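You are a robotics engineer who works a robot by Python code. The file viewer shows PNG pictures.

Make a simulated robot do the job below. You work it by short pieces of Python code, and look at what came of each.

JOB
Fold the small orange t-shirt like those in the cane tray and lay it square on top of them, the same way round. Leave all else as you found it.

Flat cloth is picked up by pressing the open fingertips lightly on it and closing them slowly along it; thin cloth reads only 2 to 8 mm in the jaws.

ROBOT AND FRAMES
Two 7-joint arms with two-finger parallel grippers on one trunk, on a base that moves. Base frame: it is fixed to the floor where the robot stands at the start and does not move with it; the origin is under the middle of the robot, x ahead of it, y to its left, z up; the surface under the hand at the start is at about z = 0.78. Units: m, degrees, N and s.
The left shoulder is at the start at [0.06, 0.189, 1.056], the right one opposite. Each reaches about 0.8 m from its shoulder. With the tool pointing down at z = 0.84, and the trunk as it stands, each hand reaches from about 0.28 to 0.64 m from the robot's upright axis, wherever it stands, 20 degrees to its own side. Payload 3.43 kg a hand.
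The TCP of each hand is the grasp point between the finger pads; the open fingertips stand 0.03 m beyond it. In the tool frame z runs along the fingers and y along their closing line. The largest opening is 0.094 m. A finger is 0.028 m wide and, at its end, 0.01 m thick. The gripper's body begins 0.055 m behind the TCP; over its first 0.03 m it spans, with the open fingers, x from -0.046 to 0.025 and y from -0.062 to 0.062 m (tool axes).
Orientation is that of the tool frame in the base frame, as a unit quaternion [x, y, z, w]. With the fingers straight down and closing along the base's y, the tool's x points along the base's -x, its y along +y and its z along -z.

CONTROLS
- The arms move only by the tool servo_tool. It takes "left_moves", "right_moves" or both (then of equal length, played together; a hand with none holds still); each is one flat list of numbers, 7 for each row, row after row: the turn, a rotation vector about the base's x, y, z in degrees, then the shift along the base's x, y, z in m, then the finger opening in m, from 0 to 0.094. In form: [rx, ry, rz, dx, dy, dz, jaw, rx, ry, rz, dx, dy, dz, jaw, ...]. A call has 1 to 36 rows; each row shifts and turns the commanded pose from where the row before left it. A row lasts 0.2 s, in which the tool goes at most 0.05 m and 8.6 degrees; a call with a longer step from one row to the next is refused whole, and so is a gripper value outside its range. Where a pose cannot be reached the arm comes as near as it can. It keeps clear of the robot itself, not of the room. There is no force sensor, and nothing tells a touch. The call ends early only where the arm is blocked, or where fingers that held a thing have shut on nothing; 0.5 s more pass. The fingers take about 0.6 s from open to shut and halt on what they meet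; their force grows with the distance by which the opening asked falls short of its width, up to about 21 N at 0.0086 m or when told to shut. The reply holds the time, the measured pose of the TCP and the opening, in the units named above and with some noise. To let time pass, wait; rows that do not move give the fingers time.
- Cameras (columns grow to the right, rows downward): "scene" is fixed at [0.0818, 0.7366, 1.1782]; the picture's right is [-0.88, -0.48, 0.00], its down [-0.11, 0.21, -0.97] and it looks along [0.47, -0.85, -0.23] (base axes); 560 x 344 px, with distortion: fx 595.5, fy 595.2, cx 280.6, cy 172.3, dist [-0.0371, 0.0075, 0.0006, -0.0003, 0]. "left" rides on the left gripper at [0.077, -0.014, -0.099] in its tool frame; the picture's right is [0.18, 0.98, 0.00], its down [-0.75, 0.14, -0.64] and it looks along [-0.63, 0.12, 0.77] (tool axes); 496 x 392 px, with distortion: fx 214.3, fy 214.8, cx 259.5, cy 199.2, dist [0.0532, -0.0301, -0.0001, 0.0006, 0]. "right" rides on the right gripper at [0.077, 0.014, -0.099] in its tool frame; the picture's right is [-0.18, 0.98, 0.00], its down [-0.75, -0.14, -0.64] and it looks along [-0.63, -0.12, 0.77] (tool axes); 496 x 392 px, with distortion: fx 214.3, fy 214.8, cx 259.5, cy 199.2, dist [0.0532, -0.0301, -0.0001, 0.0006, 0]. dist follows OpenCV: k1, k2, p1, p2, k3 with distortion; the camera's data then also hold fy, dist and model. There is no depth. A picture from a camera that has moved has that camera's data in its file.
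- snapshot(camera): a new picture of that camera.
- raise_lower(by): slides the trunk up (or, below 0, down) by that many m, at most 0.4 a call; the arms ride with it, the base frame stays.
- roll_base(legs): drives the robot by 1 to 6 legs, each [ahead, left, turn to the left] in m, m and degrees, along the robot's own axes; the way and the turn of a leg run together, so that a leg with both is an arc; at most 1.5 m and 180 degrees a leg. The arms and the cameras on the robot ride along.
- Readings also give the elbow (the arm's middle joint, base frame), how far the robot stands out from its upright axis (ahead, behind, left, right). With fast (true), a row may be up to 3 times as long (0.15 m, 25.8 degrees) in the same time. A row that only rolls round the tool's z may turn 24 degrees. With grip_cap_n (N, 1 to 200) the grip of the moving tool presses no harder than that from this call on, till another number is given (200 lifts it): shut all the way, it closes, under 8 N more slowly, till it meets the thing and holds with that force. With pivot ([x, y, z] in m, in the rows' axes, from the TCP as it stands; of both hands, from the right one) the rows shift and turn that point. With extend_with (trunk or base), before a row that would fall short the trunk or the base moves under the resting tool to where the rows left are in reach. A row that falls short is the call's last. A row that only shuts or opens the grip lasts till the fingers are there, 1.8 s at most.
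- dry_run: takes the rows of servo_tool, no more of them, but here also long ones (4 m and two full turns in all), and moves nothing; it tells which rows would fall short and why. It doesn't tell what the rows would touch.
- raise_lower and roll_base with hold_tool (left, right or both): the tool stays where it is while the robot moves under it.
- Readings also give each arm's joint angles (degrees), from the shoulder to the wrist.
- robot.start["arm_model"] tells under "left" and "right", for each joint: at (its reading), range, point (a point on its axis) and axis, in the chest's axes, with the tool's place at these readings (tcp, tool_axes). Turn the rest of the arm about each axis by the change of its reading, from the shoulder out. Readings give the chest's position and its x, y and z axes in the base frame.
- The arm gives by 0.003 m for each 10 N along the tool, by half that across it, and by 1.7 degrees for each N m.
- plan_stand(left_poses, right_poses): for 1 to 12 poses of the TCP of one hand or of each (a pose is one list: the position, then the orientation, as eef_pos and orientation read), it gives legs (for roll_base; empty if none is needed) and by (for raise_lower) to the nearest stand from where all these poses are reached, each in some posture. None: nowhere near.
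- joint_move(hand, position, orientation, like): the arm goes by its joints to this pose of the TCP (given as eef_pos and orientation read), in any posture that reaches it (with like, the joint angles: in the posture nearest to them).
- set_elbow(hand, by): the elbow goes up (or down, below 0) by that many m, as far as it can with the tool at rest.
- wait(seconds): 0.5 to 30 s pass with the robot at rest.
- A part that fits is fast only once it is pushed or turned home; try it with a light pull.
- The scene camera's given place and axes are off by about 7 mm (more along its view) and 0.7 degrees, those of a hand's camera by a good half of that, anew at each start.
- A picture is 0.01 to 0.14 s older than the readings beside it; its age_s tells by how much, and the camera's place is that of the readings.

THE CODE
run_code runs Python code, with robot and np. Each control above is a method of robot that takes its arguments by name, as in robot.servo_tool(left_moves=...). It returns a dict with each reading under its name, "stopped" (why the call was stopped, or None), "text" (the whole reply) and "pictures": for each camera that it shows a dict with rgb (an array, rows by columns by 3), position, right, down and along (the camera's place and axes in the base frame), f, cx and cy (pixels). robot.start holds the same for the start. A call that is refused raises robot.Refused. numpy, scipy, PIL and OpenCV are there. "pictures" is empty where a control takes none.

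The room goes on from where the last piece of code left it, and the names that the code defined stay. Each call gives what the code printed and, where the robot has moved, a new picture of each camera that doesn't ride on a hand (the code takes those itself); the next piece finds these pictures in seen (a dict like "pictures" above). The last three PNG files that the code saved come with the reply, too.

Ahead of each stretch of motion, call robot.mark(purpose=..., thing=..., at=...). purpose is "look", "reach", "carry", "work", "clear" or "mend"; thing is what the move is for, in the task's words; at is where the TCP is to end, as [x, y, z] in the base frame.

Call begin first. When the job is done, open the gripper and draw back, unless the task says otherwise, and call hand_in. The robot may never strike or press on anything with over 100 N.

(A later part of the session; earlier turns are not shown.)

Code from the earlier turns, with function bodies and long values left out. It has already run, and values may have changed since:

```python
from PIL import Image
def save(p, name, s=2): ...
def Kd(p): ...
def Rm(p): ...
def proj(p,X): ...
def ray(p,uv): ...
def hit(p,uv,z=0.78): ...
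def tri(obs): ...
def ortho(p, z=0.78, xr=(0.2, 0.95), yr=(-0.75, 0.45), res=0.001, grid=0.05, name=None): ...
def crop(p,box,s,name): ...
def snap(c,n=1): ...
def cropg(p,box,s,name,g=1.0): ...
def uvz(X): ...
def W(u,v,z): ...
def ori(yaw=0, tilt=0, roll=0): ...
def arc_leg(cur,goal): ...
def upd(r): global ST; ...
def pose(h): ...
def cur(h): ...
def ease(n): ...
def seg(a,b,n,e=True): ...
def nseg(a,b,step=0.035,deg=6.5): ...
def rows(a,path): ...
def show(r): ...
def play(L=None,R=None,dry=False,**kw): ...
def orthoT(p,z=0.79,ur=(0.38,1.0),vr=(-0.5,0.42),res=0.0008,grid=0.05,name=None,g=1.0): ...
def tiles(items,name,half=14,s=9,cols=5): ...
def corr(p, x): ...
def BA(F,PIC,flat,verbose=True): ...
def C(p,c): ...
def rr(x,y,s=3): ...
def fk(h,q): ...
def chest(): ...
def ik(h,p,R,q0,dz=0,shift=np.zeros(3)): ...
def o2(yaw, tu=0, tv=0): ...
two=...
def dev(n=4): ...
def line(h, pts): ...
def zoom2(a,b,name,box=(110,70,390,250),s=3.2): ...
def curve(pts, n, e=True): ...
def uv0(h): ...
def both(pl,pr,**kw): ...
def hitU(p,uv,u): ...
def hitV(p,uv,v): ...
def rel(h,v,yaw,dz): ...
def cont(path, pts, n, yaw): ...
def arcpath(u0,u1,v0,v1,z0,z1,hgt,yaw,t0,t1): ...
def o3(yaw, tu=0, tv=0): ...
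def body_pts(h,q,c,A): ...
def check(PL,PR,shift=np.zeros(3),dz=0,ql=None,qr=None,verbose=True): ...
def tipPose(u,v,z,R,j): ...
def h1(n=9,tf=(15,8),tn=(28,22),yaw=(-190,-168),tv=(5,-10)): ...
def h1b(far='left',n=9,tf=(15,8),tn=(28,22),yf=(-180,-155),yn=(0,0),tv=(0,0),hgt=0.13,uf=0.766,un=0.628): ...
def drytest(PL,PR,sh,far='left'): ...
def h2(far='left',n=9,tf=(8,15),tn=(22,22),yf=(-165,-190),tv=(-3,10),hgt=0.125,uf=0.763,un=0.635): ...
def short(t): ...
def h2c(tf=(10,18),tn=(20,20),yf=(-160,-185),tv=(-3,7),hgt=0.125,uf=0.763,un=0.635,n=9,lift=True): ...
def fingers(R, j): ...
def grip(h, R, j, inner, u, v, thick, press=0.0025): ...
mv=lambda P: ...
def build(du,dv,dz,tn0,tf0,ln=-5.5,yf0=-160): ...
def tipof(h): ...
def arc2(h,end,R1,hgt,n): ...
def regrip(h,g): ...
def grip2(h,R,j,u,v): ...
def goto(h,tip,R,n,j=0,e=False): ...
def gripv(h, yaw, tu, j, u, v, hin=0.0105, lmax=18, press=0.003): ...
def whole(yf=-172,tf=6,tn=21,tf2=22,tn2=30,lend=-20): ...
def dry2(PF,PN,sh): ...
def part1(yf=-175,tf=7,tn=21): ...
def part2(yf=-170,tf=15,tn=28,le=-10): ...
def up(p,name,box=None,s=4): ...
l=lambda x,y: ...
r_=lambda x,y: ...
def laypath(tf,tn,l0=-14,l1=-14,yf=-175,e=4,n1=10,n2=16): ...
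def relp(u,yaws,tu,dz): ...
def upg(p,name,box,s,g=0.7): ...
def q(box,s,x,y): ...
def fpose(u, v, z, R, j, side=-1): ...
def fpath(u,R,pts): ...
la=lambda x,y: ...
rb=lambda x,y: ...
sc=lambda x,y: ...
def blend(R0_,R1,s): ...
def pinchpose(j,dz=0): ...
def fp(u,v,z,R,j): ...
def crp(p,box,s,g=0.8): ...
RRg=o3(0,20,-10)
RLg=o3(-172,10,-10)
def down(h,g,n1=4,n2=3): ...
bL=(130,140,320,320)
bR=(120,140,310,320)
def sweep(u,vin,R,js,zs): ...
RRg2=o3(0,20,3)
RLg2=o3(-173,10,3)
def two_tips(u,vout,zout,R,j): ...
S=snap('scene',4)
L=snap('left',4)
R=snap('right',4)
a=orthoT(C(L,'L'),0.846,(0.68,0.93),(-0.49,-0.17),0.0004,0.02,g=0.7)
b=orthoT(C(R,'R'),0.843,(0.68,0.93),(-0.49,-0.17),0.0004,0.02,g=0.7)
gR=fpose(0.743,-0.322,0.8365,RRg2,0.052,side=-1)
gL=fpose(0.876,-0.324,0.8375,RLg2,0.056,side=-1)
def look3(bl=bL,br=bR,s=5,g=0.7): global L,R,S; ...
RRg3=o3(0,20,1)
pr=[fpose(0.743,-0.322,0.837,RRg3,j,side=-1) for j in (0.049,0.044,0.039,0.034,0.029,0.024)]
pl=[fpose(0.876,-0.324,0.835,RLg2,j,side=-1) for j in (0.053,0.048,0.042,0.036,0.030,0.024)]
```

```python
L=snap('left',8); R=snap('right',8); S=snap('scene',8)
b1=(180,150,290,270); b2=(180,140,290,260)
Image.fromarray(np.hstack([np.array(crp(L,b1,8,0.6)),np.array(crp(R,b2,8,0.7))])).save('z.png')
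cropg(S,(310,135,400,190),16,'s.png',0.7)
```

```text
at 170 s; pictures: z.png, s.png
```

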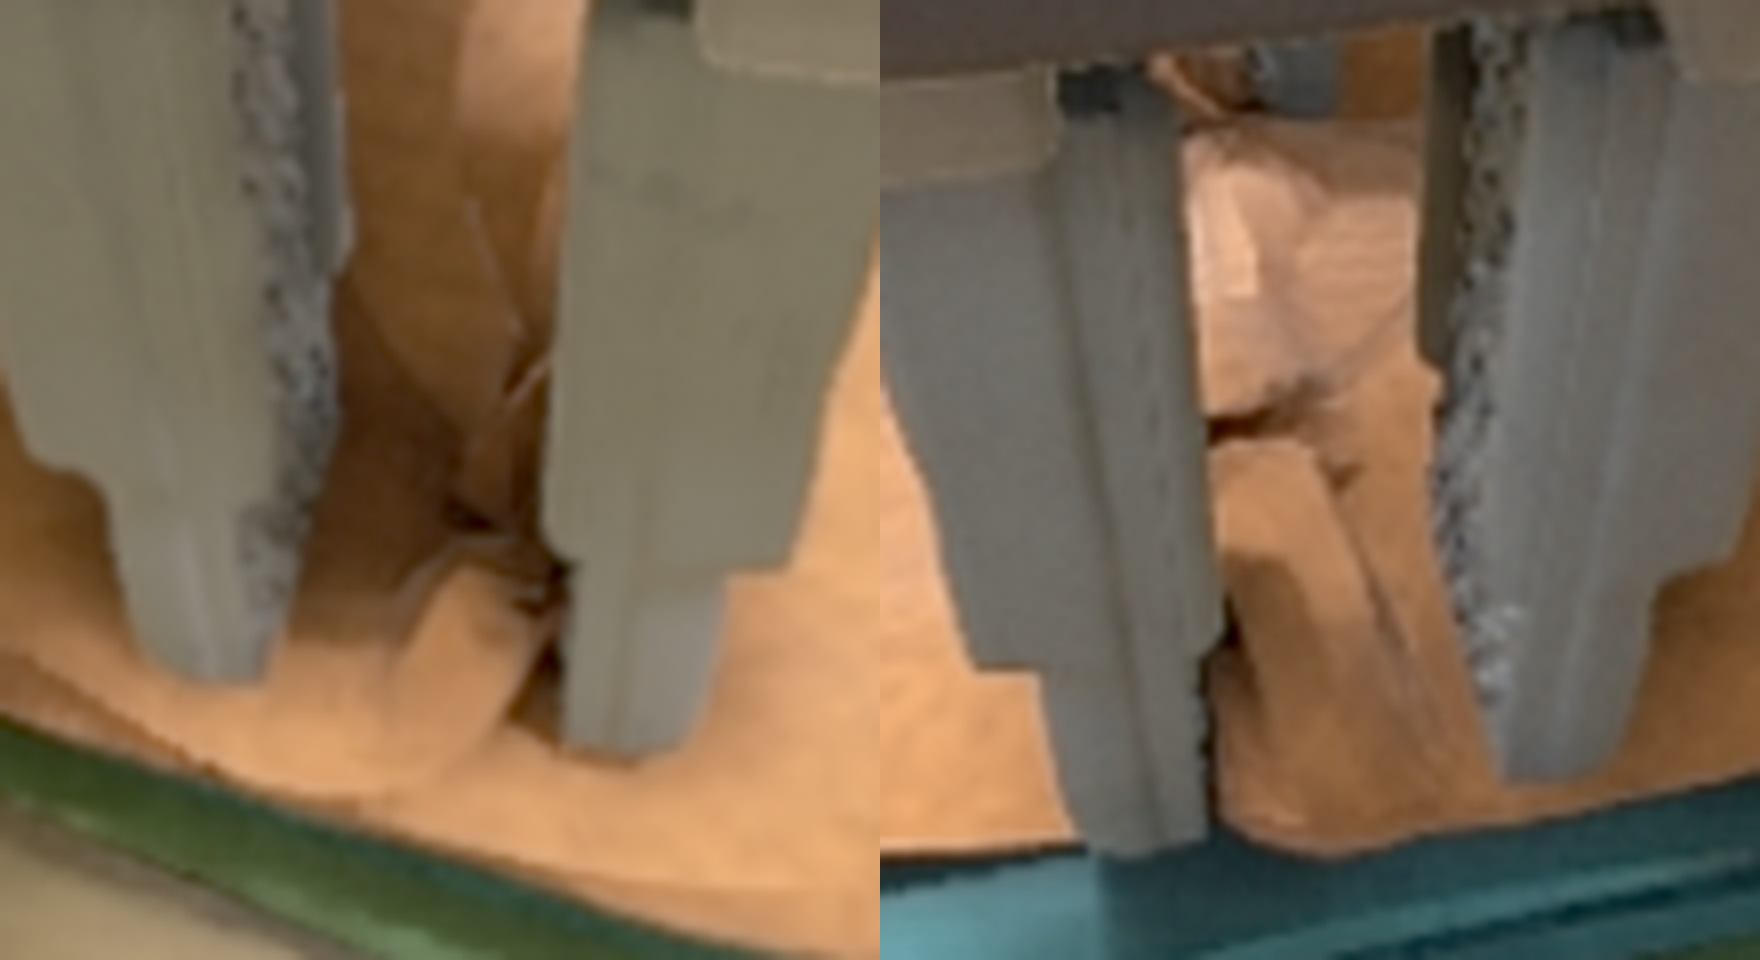

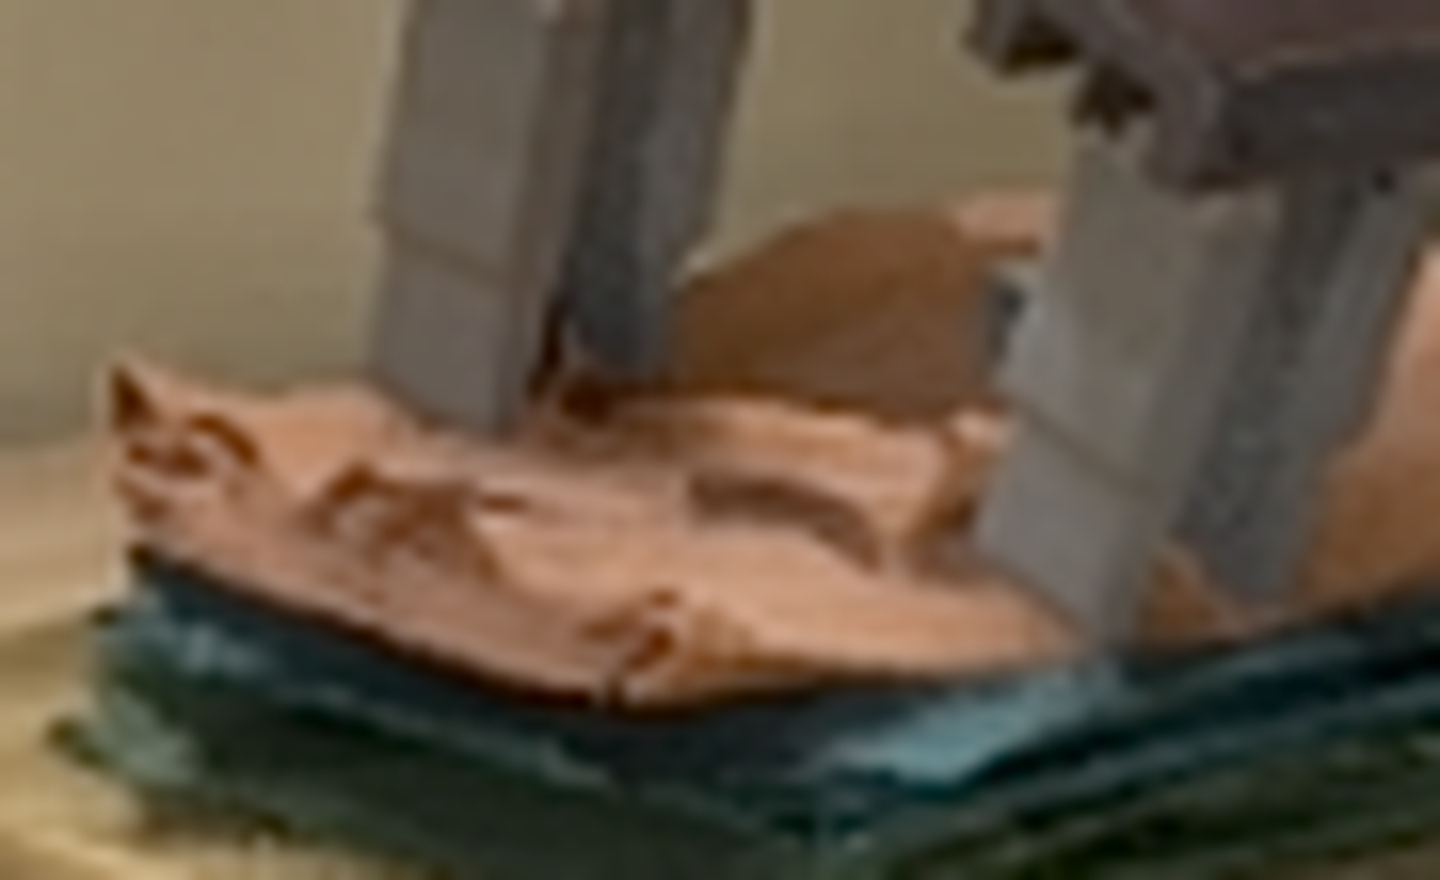

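```python
pr=[fpose(0.743,-0.322,0.837,RRg3,0.019,side=-1),fpose(0.743,-0.322,0.8375,RRg3,0.014,side=-1),fpose(0.743,-0.321,0.840,RRg3,0.0,side=-1)]
pl=[fpose(0.876,-0.324,0.835,RLg2,0.019,side=-1),fpose(0.876,-0.324,0.836,RLg2,0.014,side=-1),fpose(0.876,-0.323,0.839,RLg2,0.0,side=-1)]
pr+=[pr[-1]]*3; pl+=[pl[-1]]*3
r=both(pl,pr,grip_cap_n=8)
dev(2); look3()
```

```text
left [ 0.8709 -0.3223  0.8686] zaxis [ 0.168  0.052 -0.985] open 0.0042 q [-27.8, 83.9, -4.1, 49.2, -10.2, 44.2, -137.9]
right [ 0.7333 -0.3184  0.8682] zaxis [ 0.339  0.016 -0.941] open 0.0042 q [-22.5, 17.8, 81.7, 56.2, -50.8, 8.7, 71.8]
t 171.4 stopped None chest z 1.2031
dev mm (u,v,z,sd) {'left': array([0.7, 2.7, 0.7, 0. ]), 'right': array([-0.4,  0.7,  1.7,  0. ])}
at 171 s; pictures: scene, s.png, z.png
```

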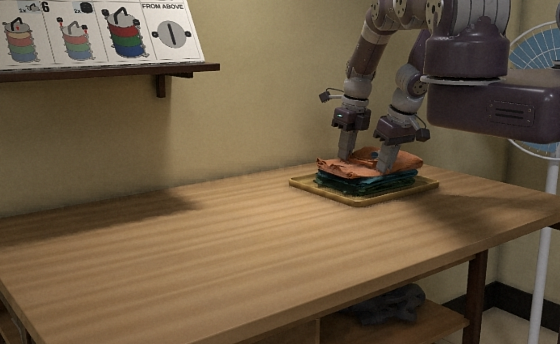

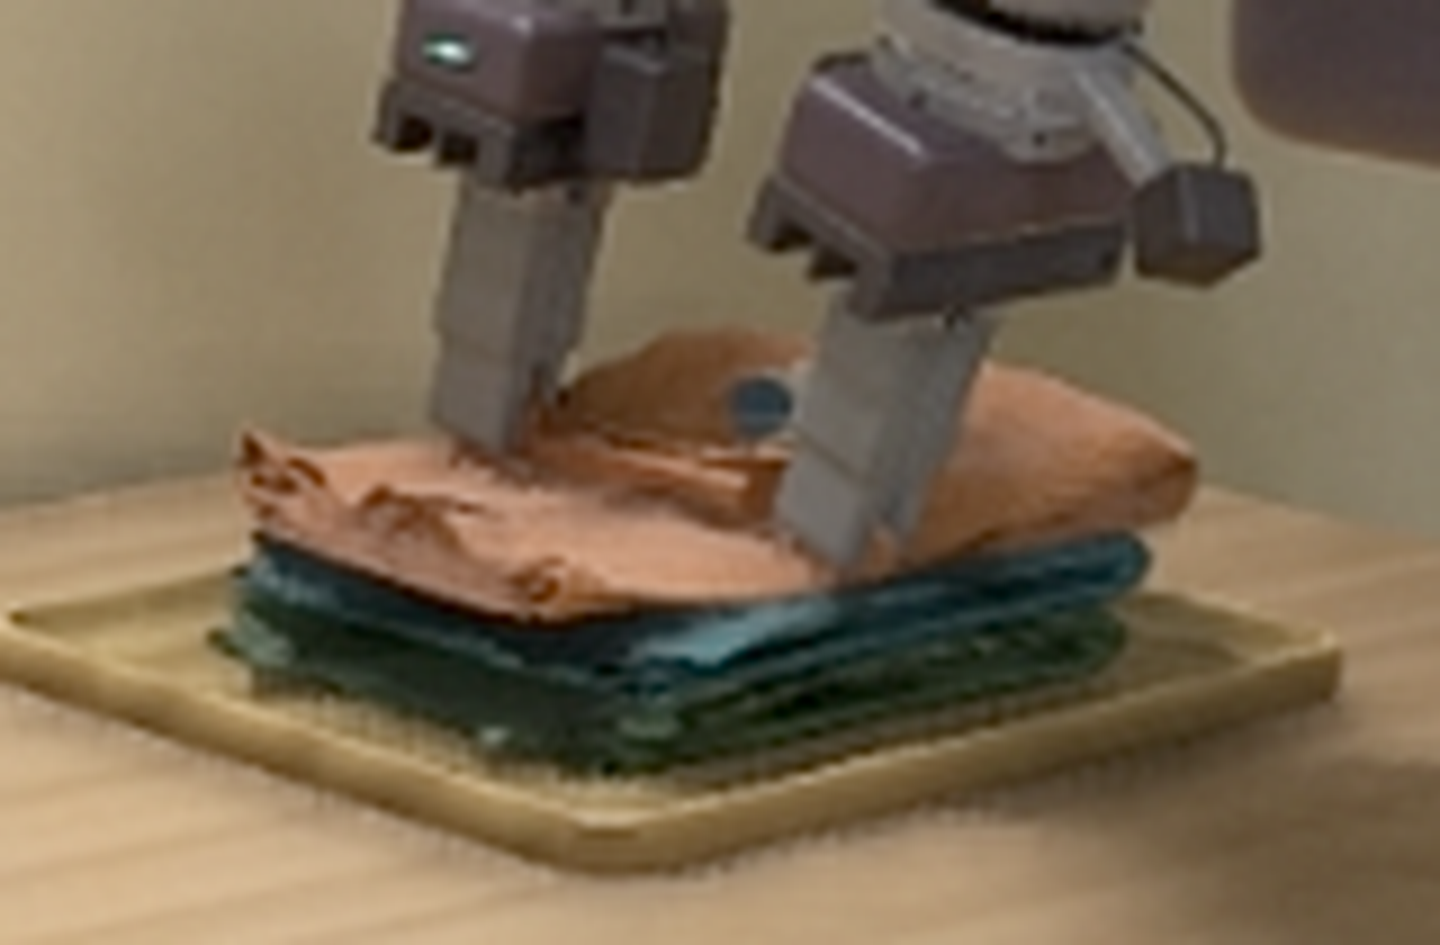

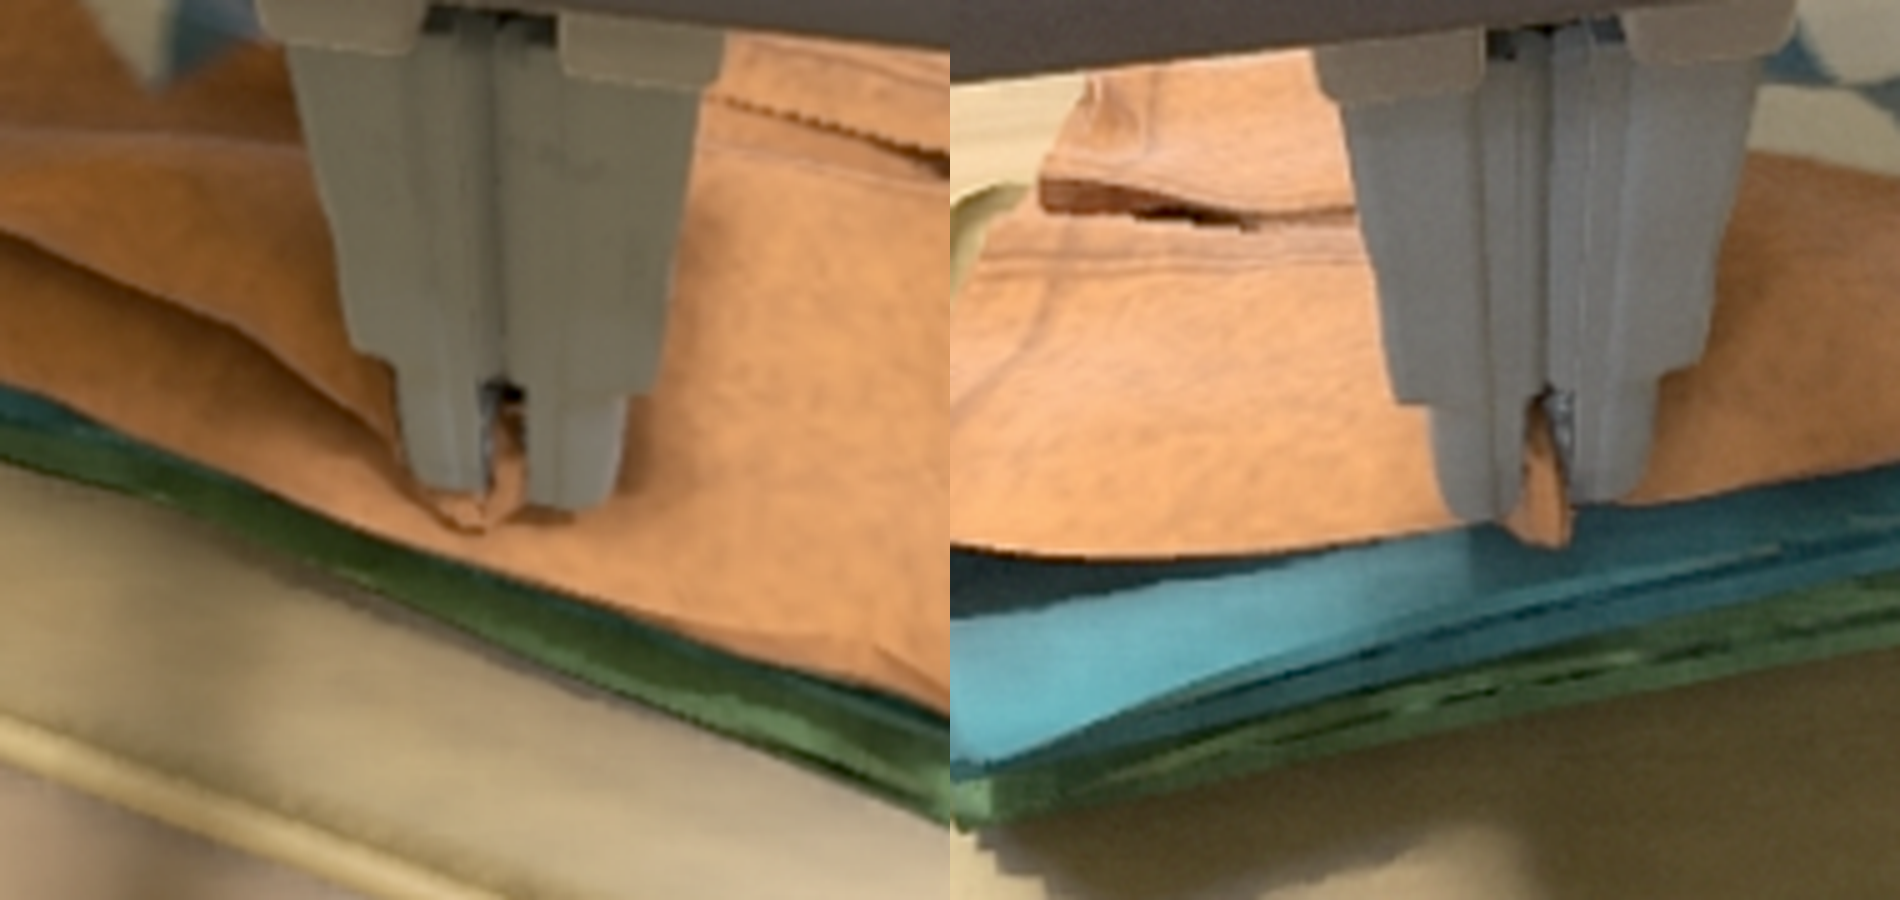

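```python
tR=tipof('right'); tL=tipof('left'); print(tR,tL)
def lift(h,R1,pts,n):
    t0=tipof(h); R0=cur(h)[1]
    c=curve([list(t0)+[0]]+[list(p)+[s] for p,s in zip(pts,np.linspace(0,1,len(pts)+1)[1:])],n)
    return [tipPose(*x[:3],blend(R0,R1,x[3]),0.0) for x in c]
RRh=o3(0,20,-8); RLh=o3(-173,10,-8)
pr=lift('right',RRh,[(0.743,-0.316,0.860),(0.743,-0.298,0.878)],6)
pl=lift('left',RLh,[(0.876,-0.318,0.860),(0.876,-0.299,0.878)],6)
r=both(pl,pr)
look3()
```

```text
[ 0.74298806 -0.3190003   0.8400328 ] [ 0.87574192 -0.32101763  0.83905999]
left [ 0.871  -0.2944  0.907 ] zaxis [ 0.172 -0.132 -0.976] open 0.0044 q [-21.5, 70.1, 0.6, 64.9, 6.4, 32.4, -157.2]
right [ 0.7335 -0.292   0.9055] zaxis [ 0.338 -0.145 -0.93 ] open 0.0042 q [-31.0, 16.8, 76.1, 56.7, -46.5, 24.5, 74.4]
t 173.1 stopped None chest z 1.2031
at 173 s; pictures: scene, s.png, z.png
```

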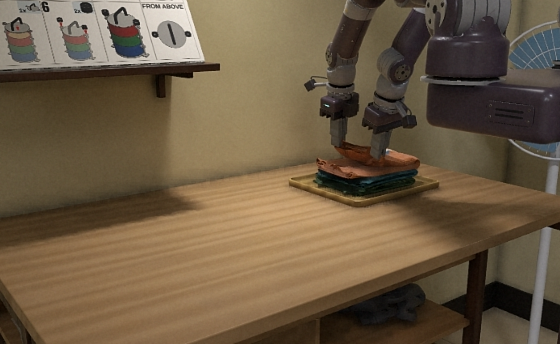

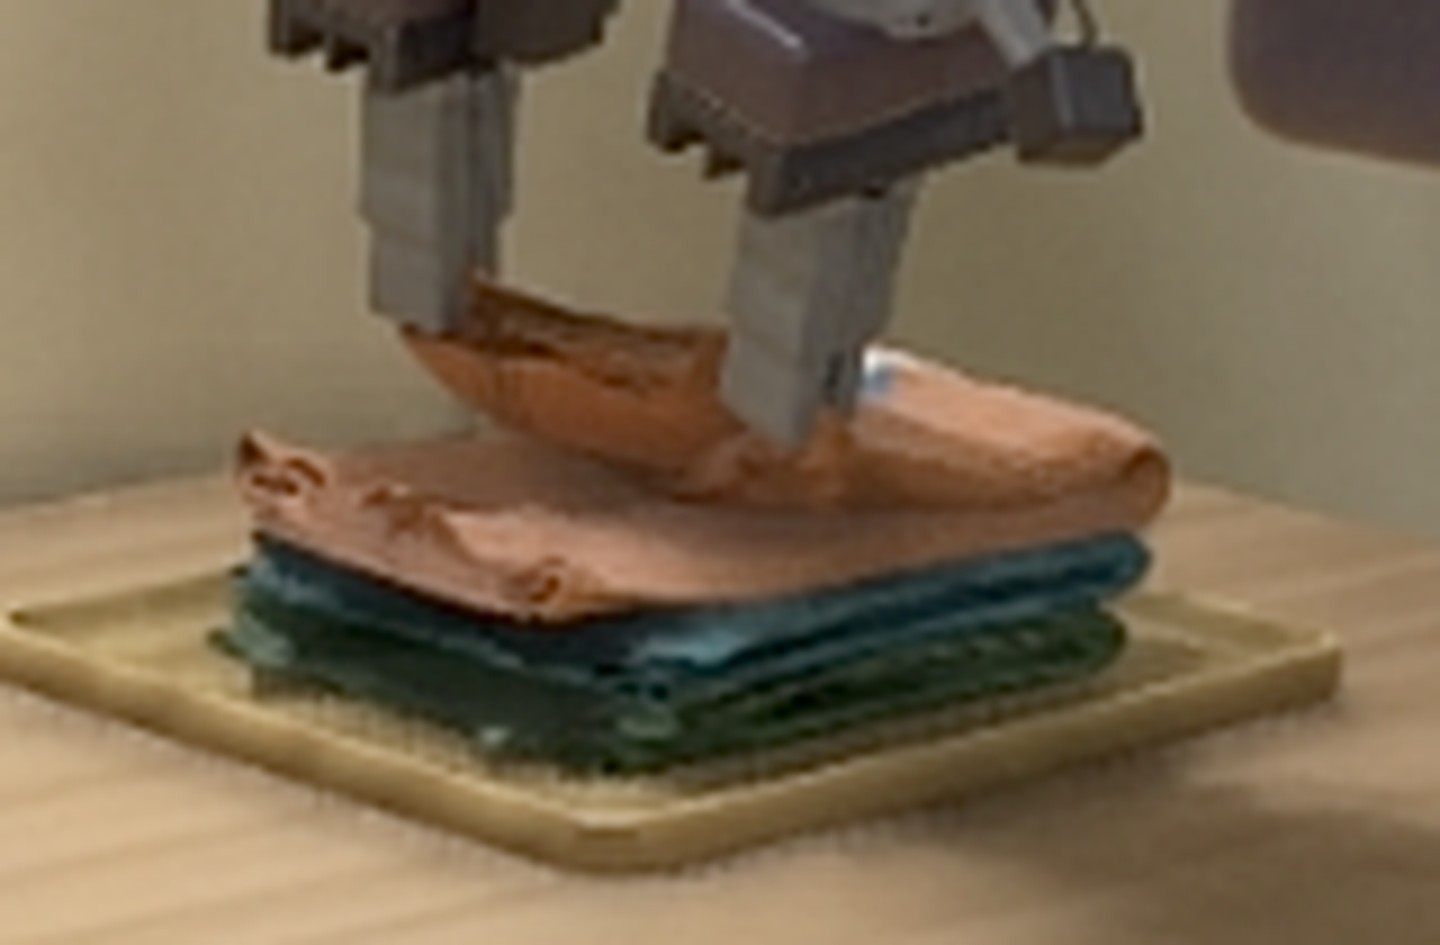

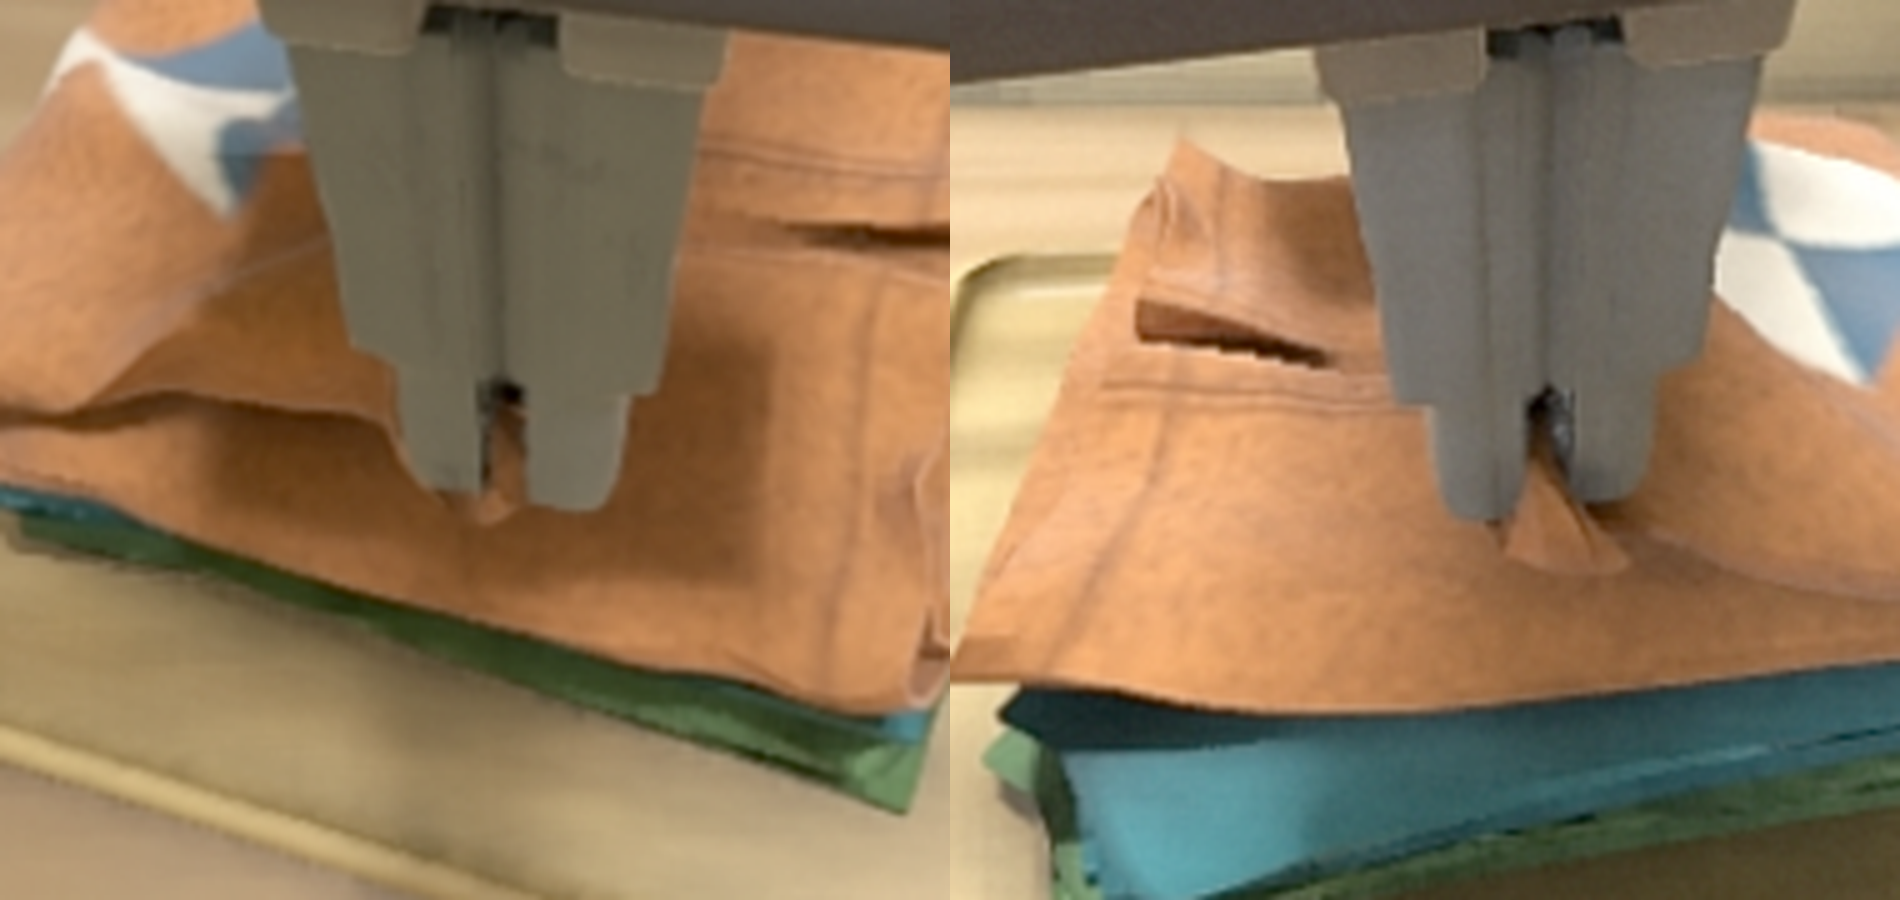

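```python
pr=lift('right',o3(0,20,-10),[(0.741,-0.277,0.873),(0.739,-0.260,0.858)],7)
pl=lift('left',o3(-172,10,-10),[(0.874,-0.278,0.873),(0.873,-0.261,0.859)],7)
r=both(pl,pr)
look3()
two(L,R,'lr.png',1.8)
```

```text
left [ 0.8682 -0.2547  0.8875] zaxis [ 0.171 -0.171 -0.97 ] open 0.0044 q [-16.7, 68.6, 3.8, 68.6, 14.4, 27.3, -168.4]
right [ 0.7292 -0.2537  0.885 ] zaxis [ 0.338 -0.172 -0.926] open 0.0042 q [-36.8, 25.5, 73.2, 49.9, -45.1, 28.7, 78.2]
t 175.1 stopped None chest z 1.2032
at 178 s; pictures: scene, s.png, z.png, lr.png
```

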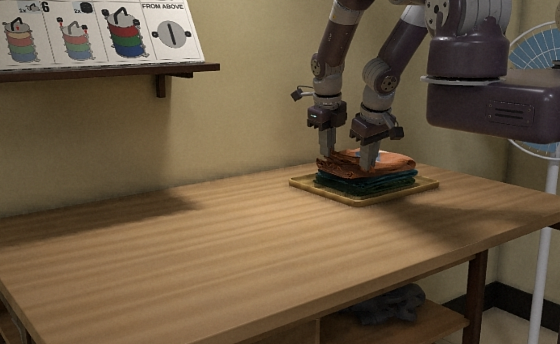

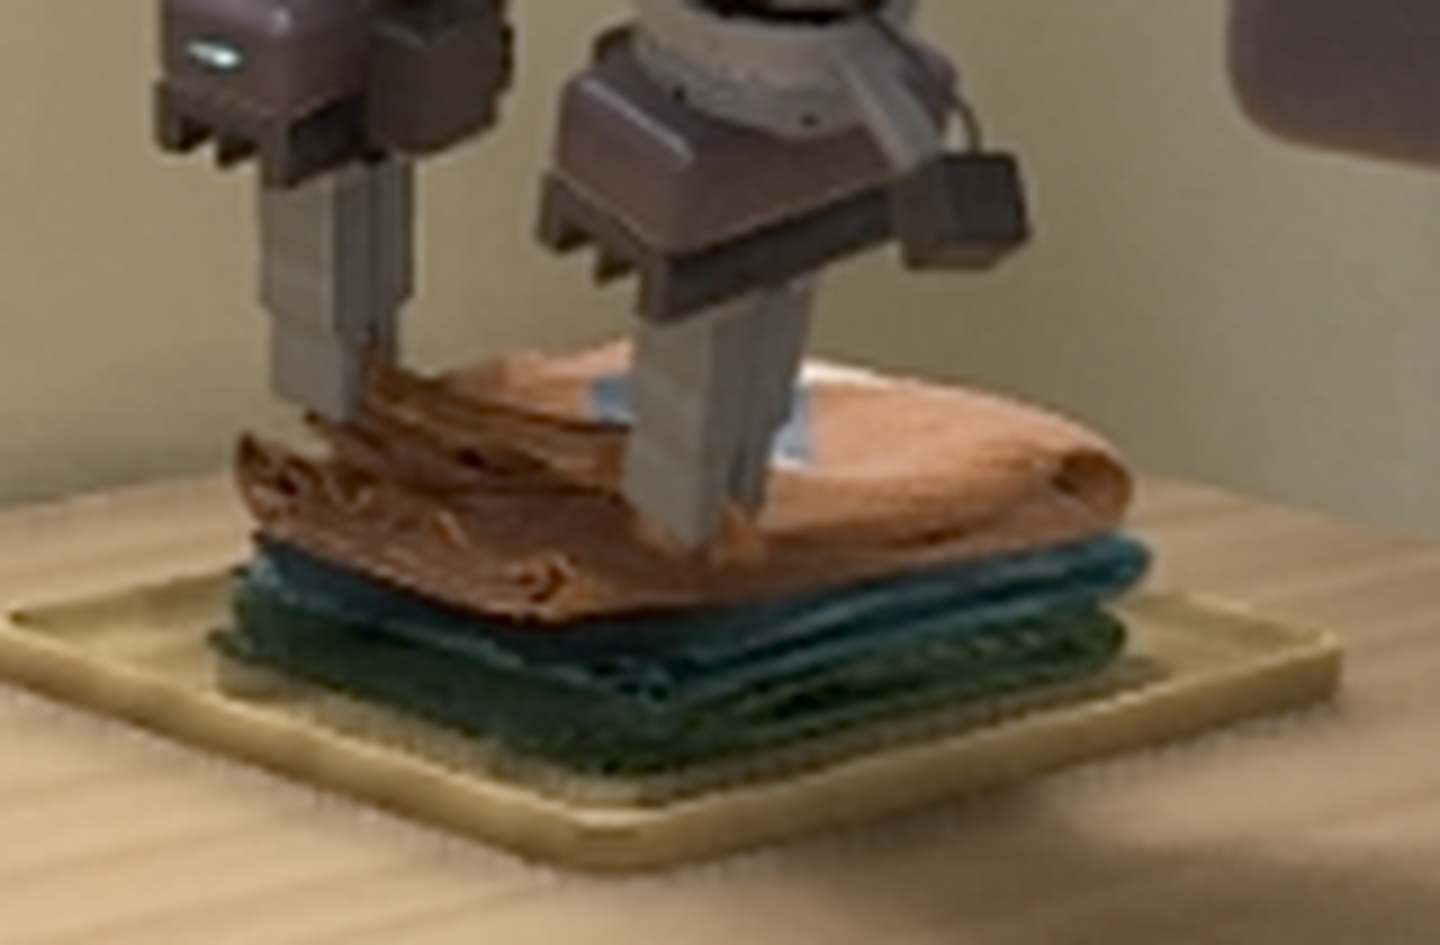

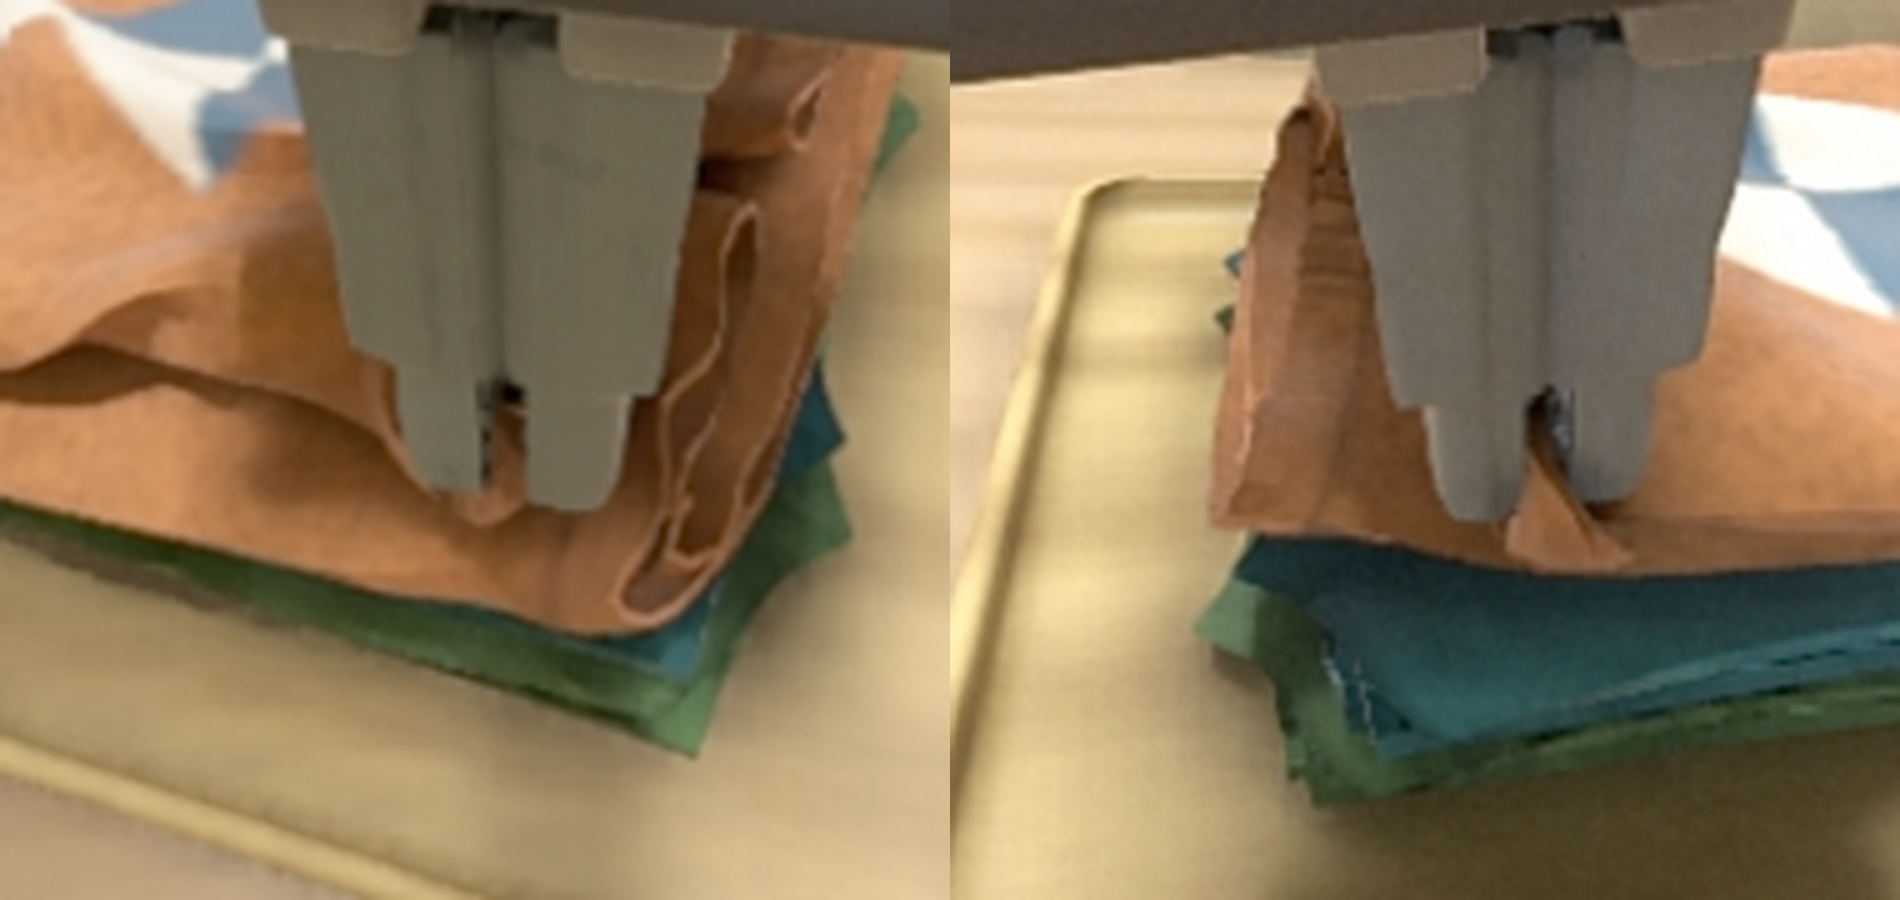

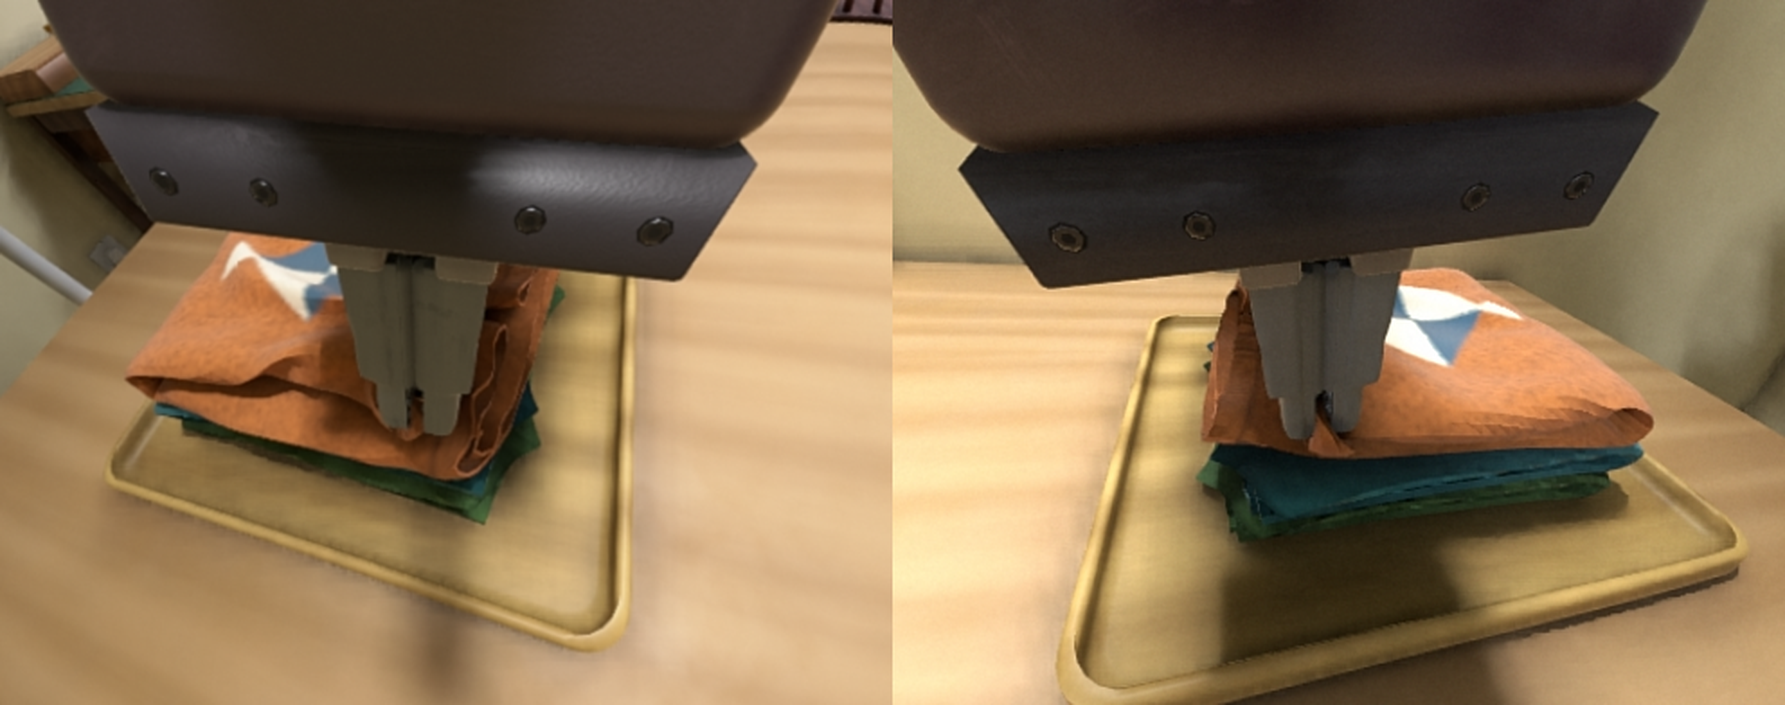

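```python
print(tipof('right'),tipof('left')); dev(1)
L=snap('left',6); R=snap('right',6); S=snap('scene',6)
a=orthoT(C(L,'L'),0.850,(0.68,0.93),(-0.49,-0.17),0.0004,0.02,g=0.7)
b=orthoT(C(R,'R'),0.848,(0.68,0.93),(-0.49,-0.17),0.0004,0.02,g=0.7)
Image.fromarray(np.hstack([a,b])).save('o.png')
Image.fromarray(np.vstack([np.array(crp(L,(55,115,325,300),5,0.7)),np.array(crp(R,(160,130,430,315),5,0.7))])).save('z.png')
cropg(S,(290,110,450,215),9,'s.png',0.7)
```

```text
[ 0.739 -0.26   0.858] [ 0.873 -0.261  0.859]
dev mm (u,v,z,sd) {'left': array([0.2, 2.6, 0.6, 0. ]), 'right': array([-0. ,  1.2,  1.5,  0. ])}
at 178 s; pictures: o.png, z.png, s.png
```

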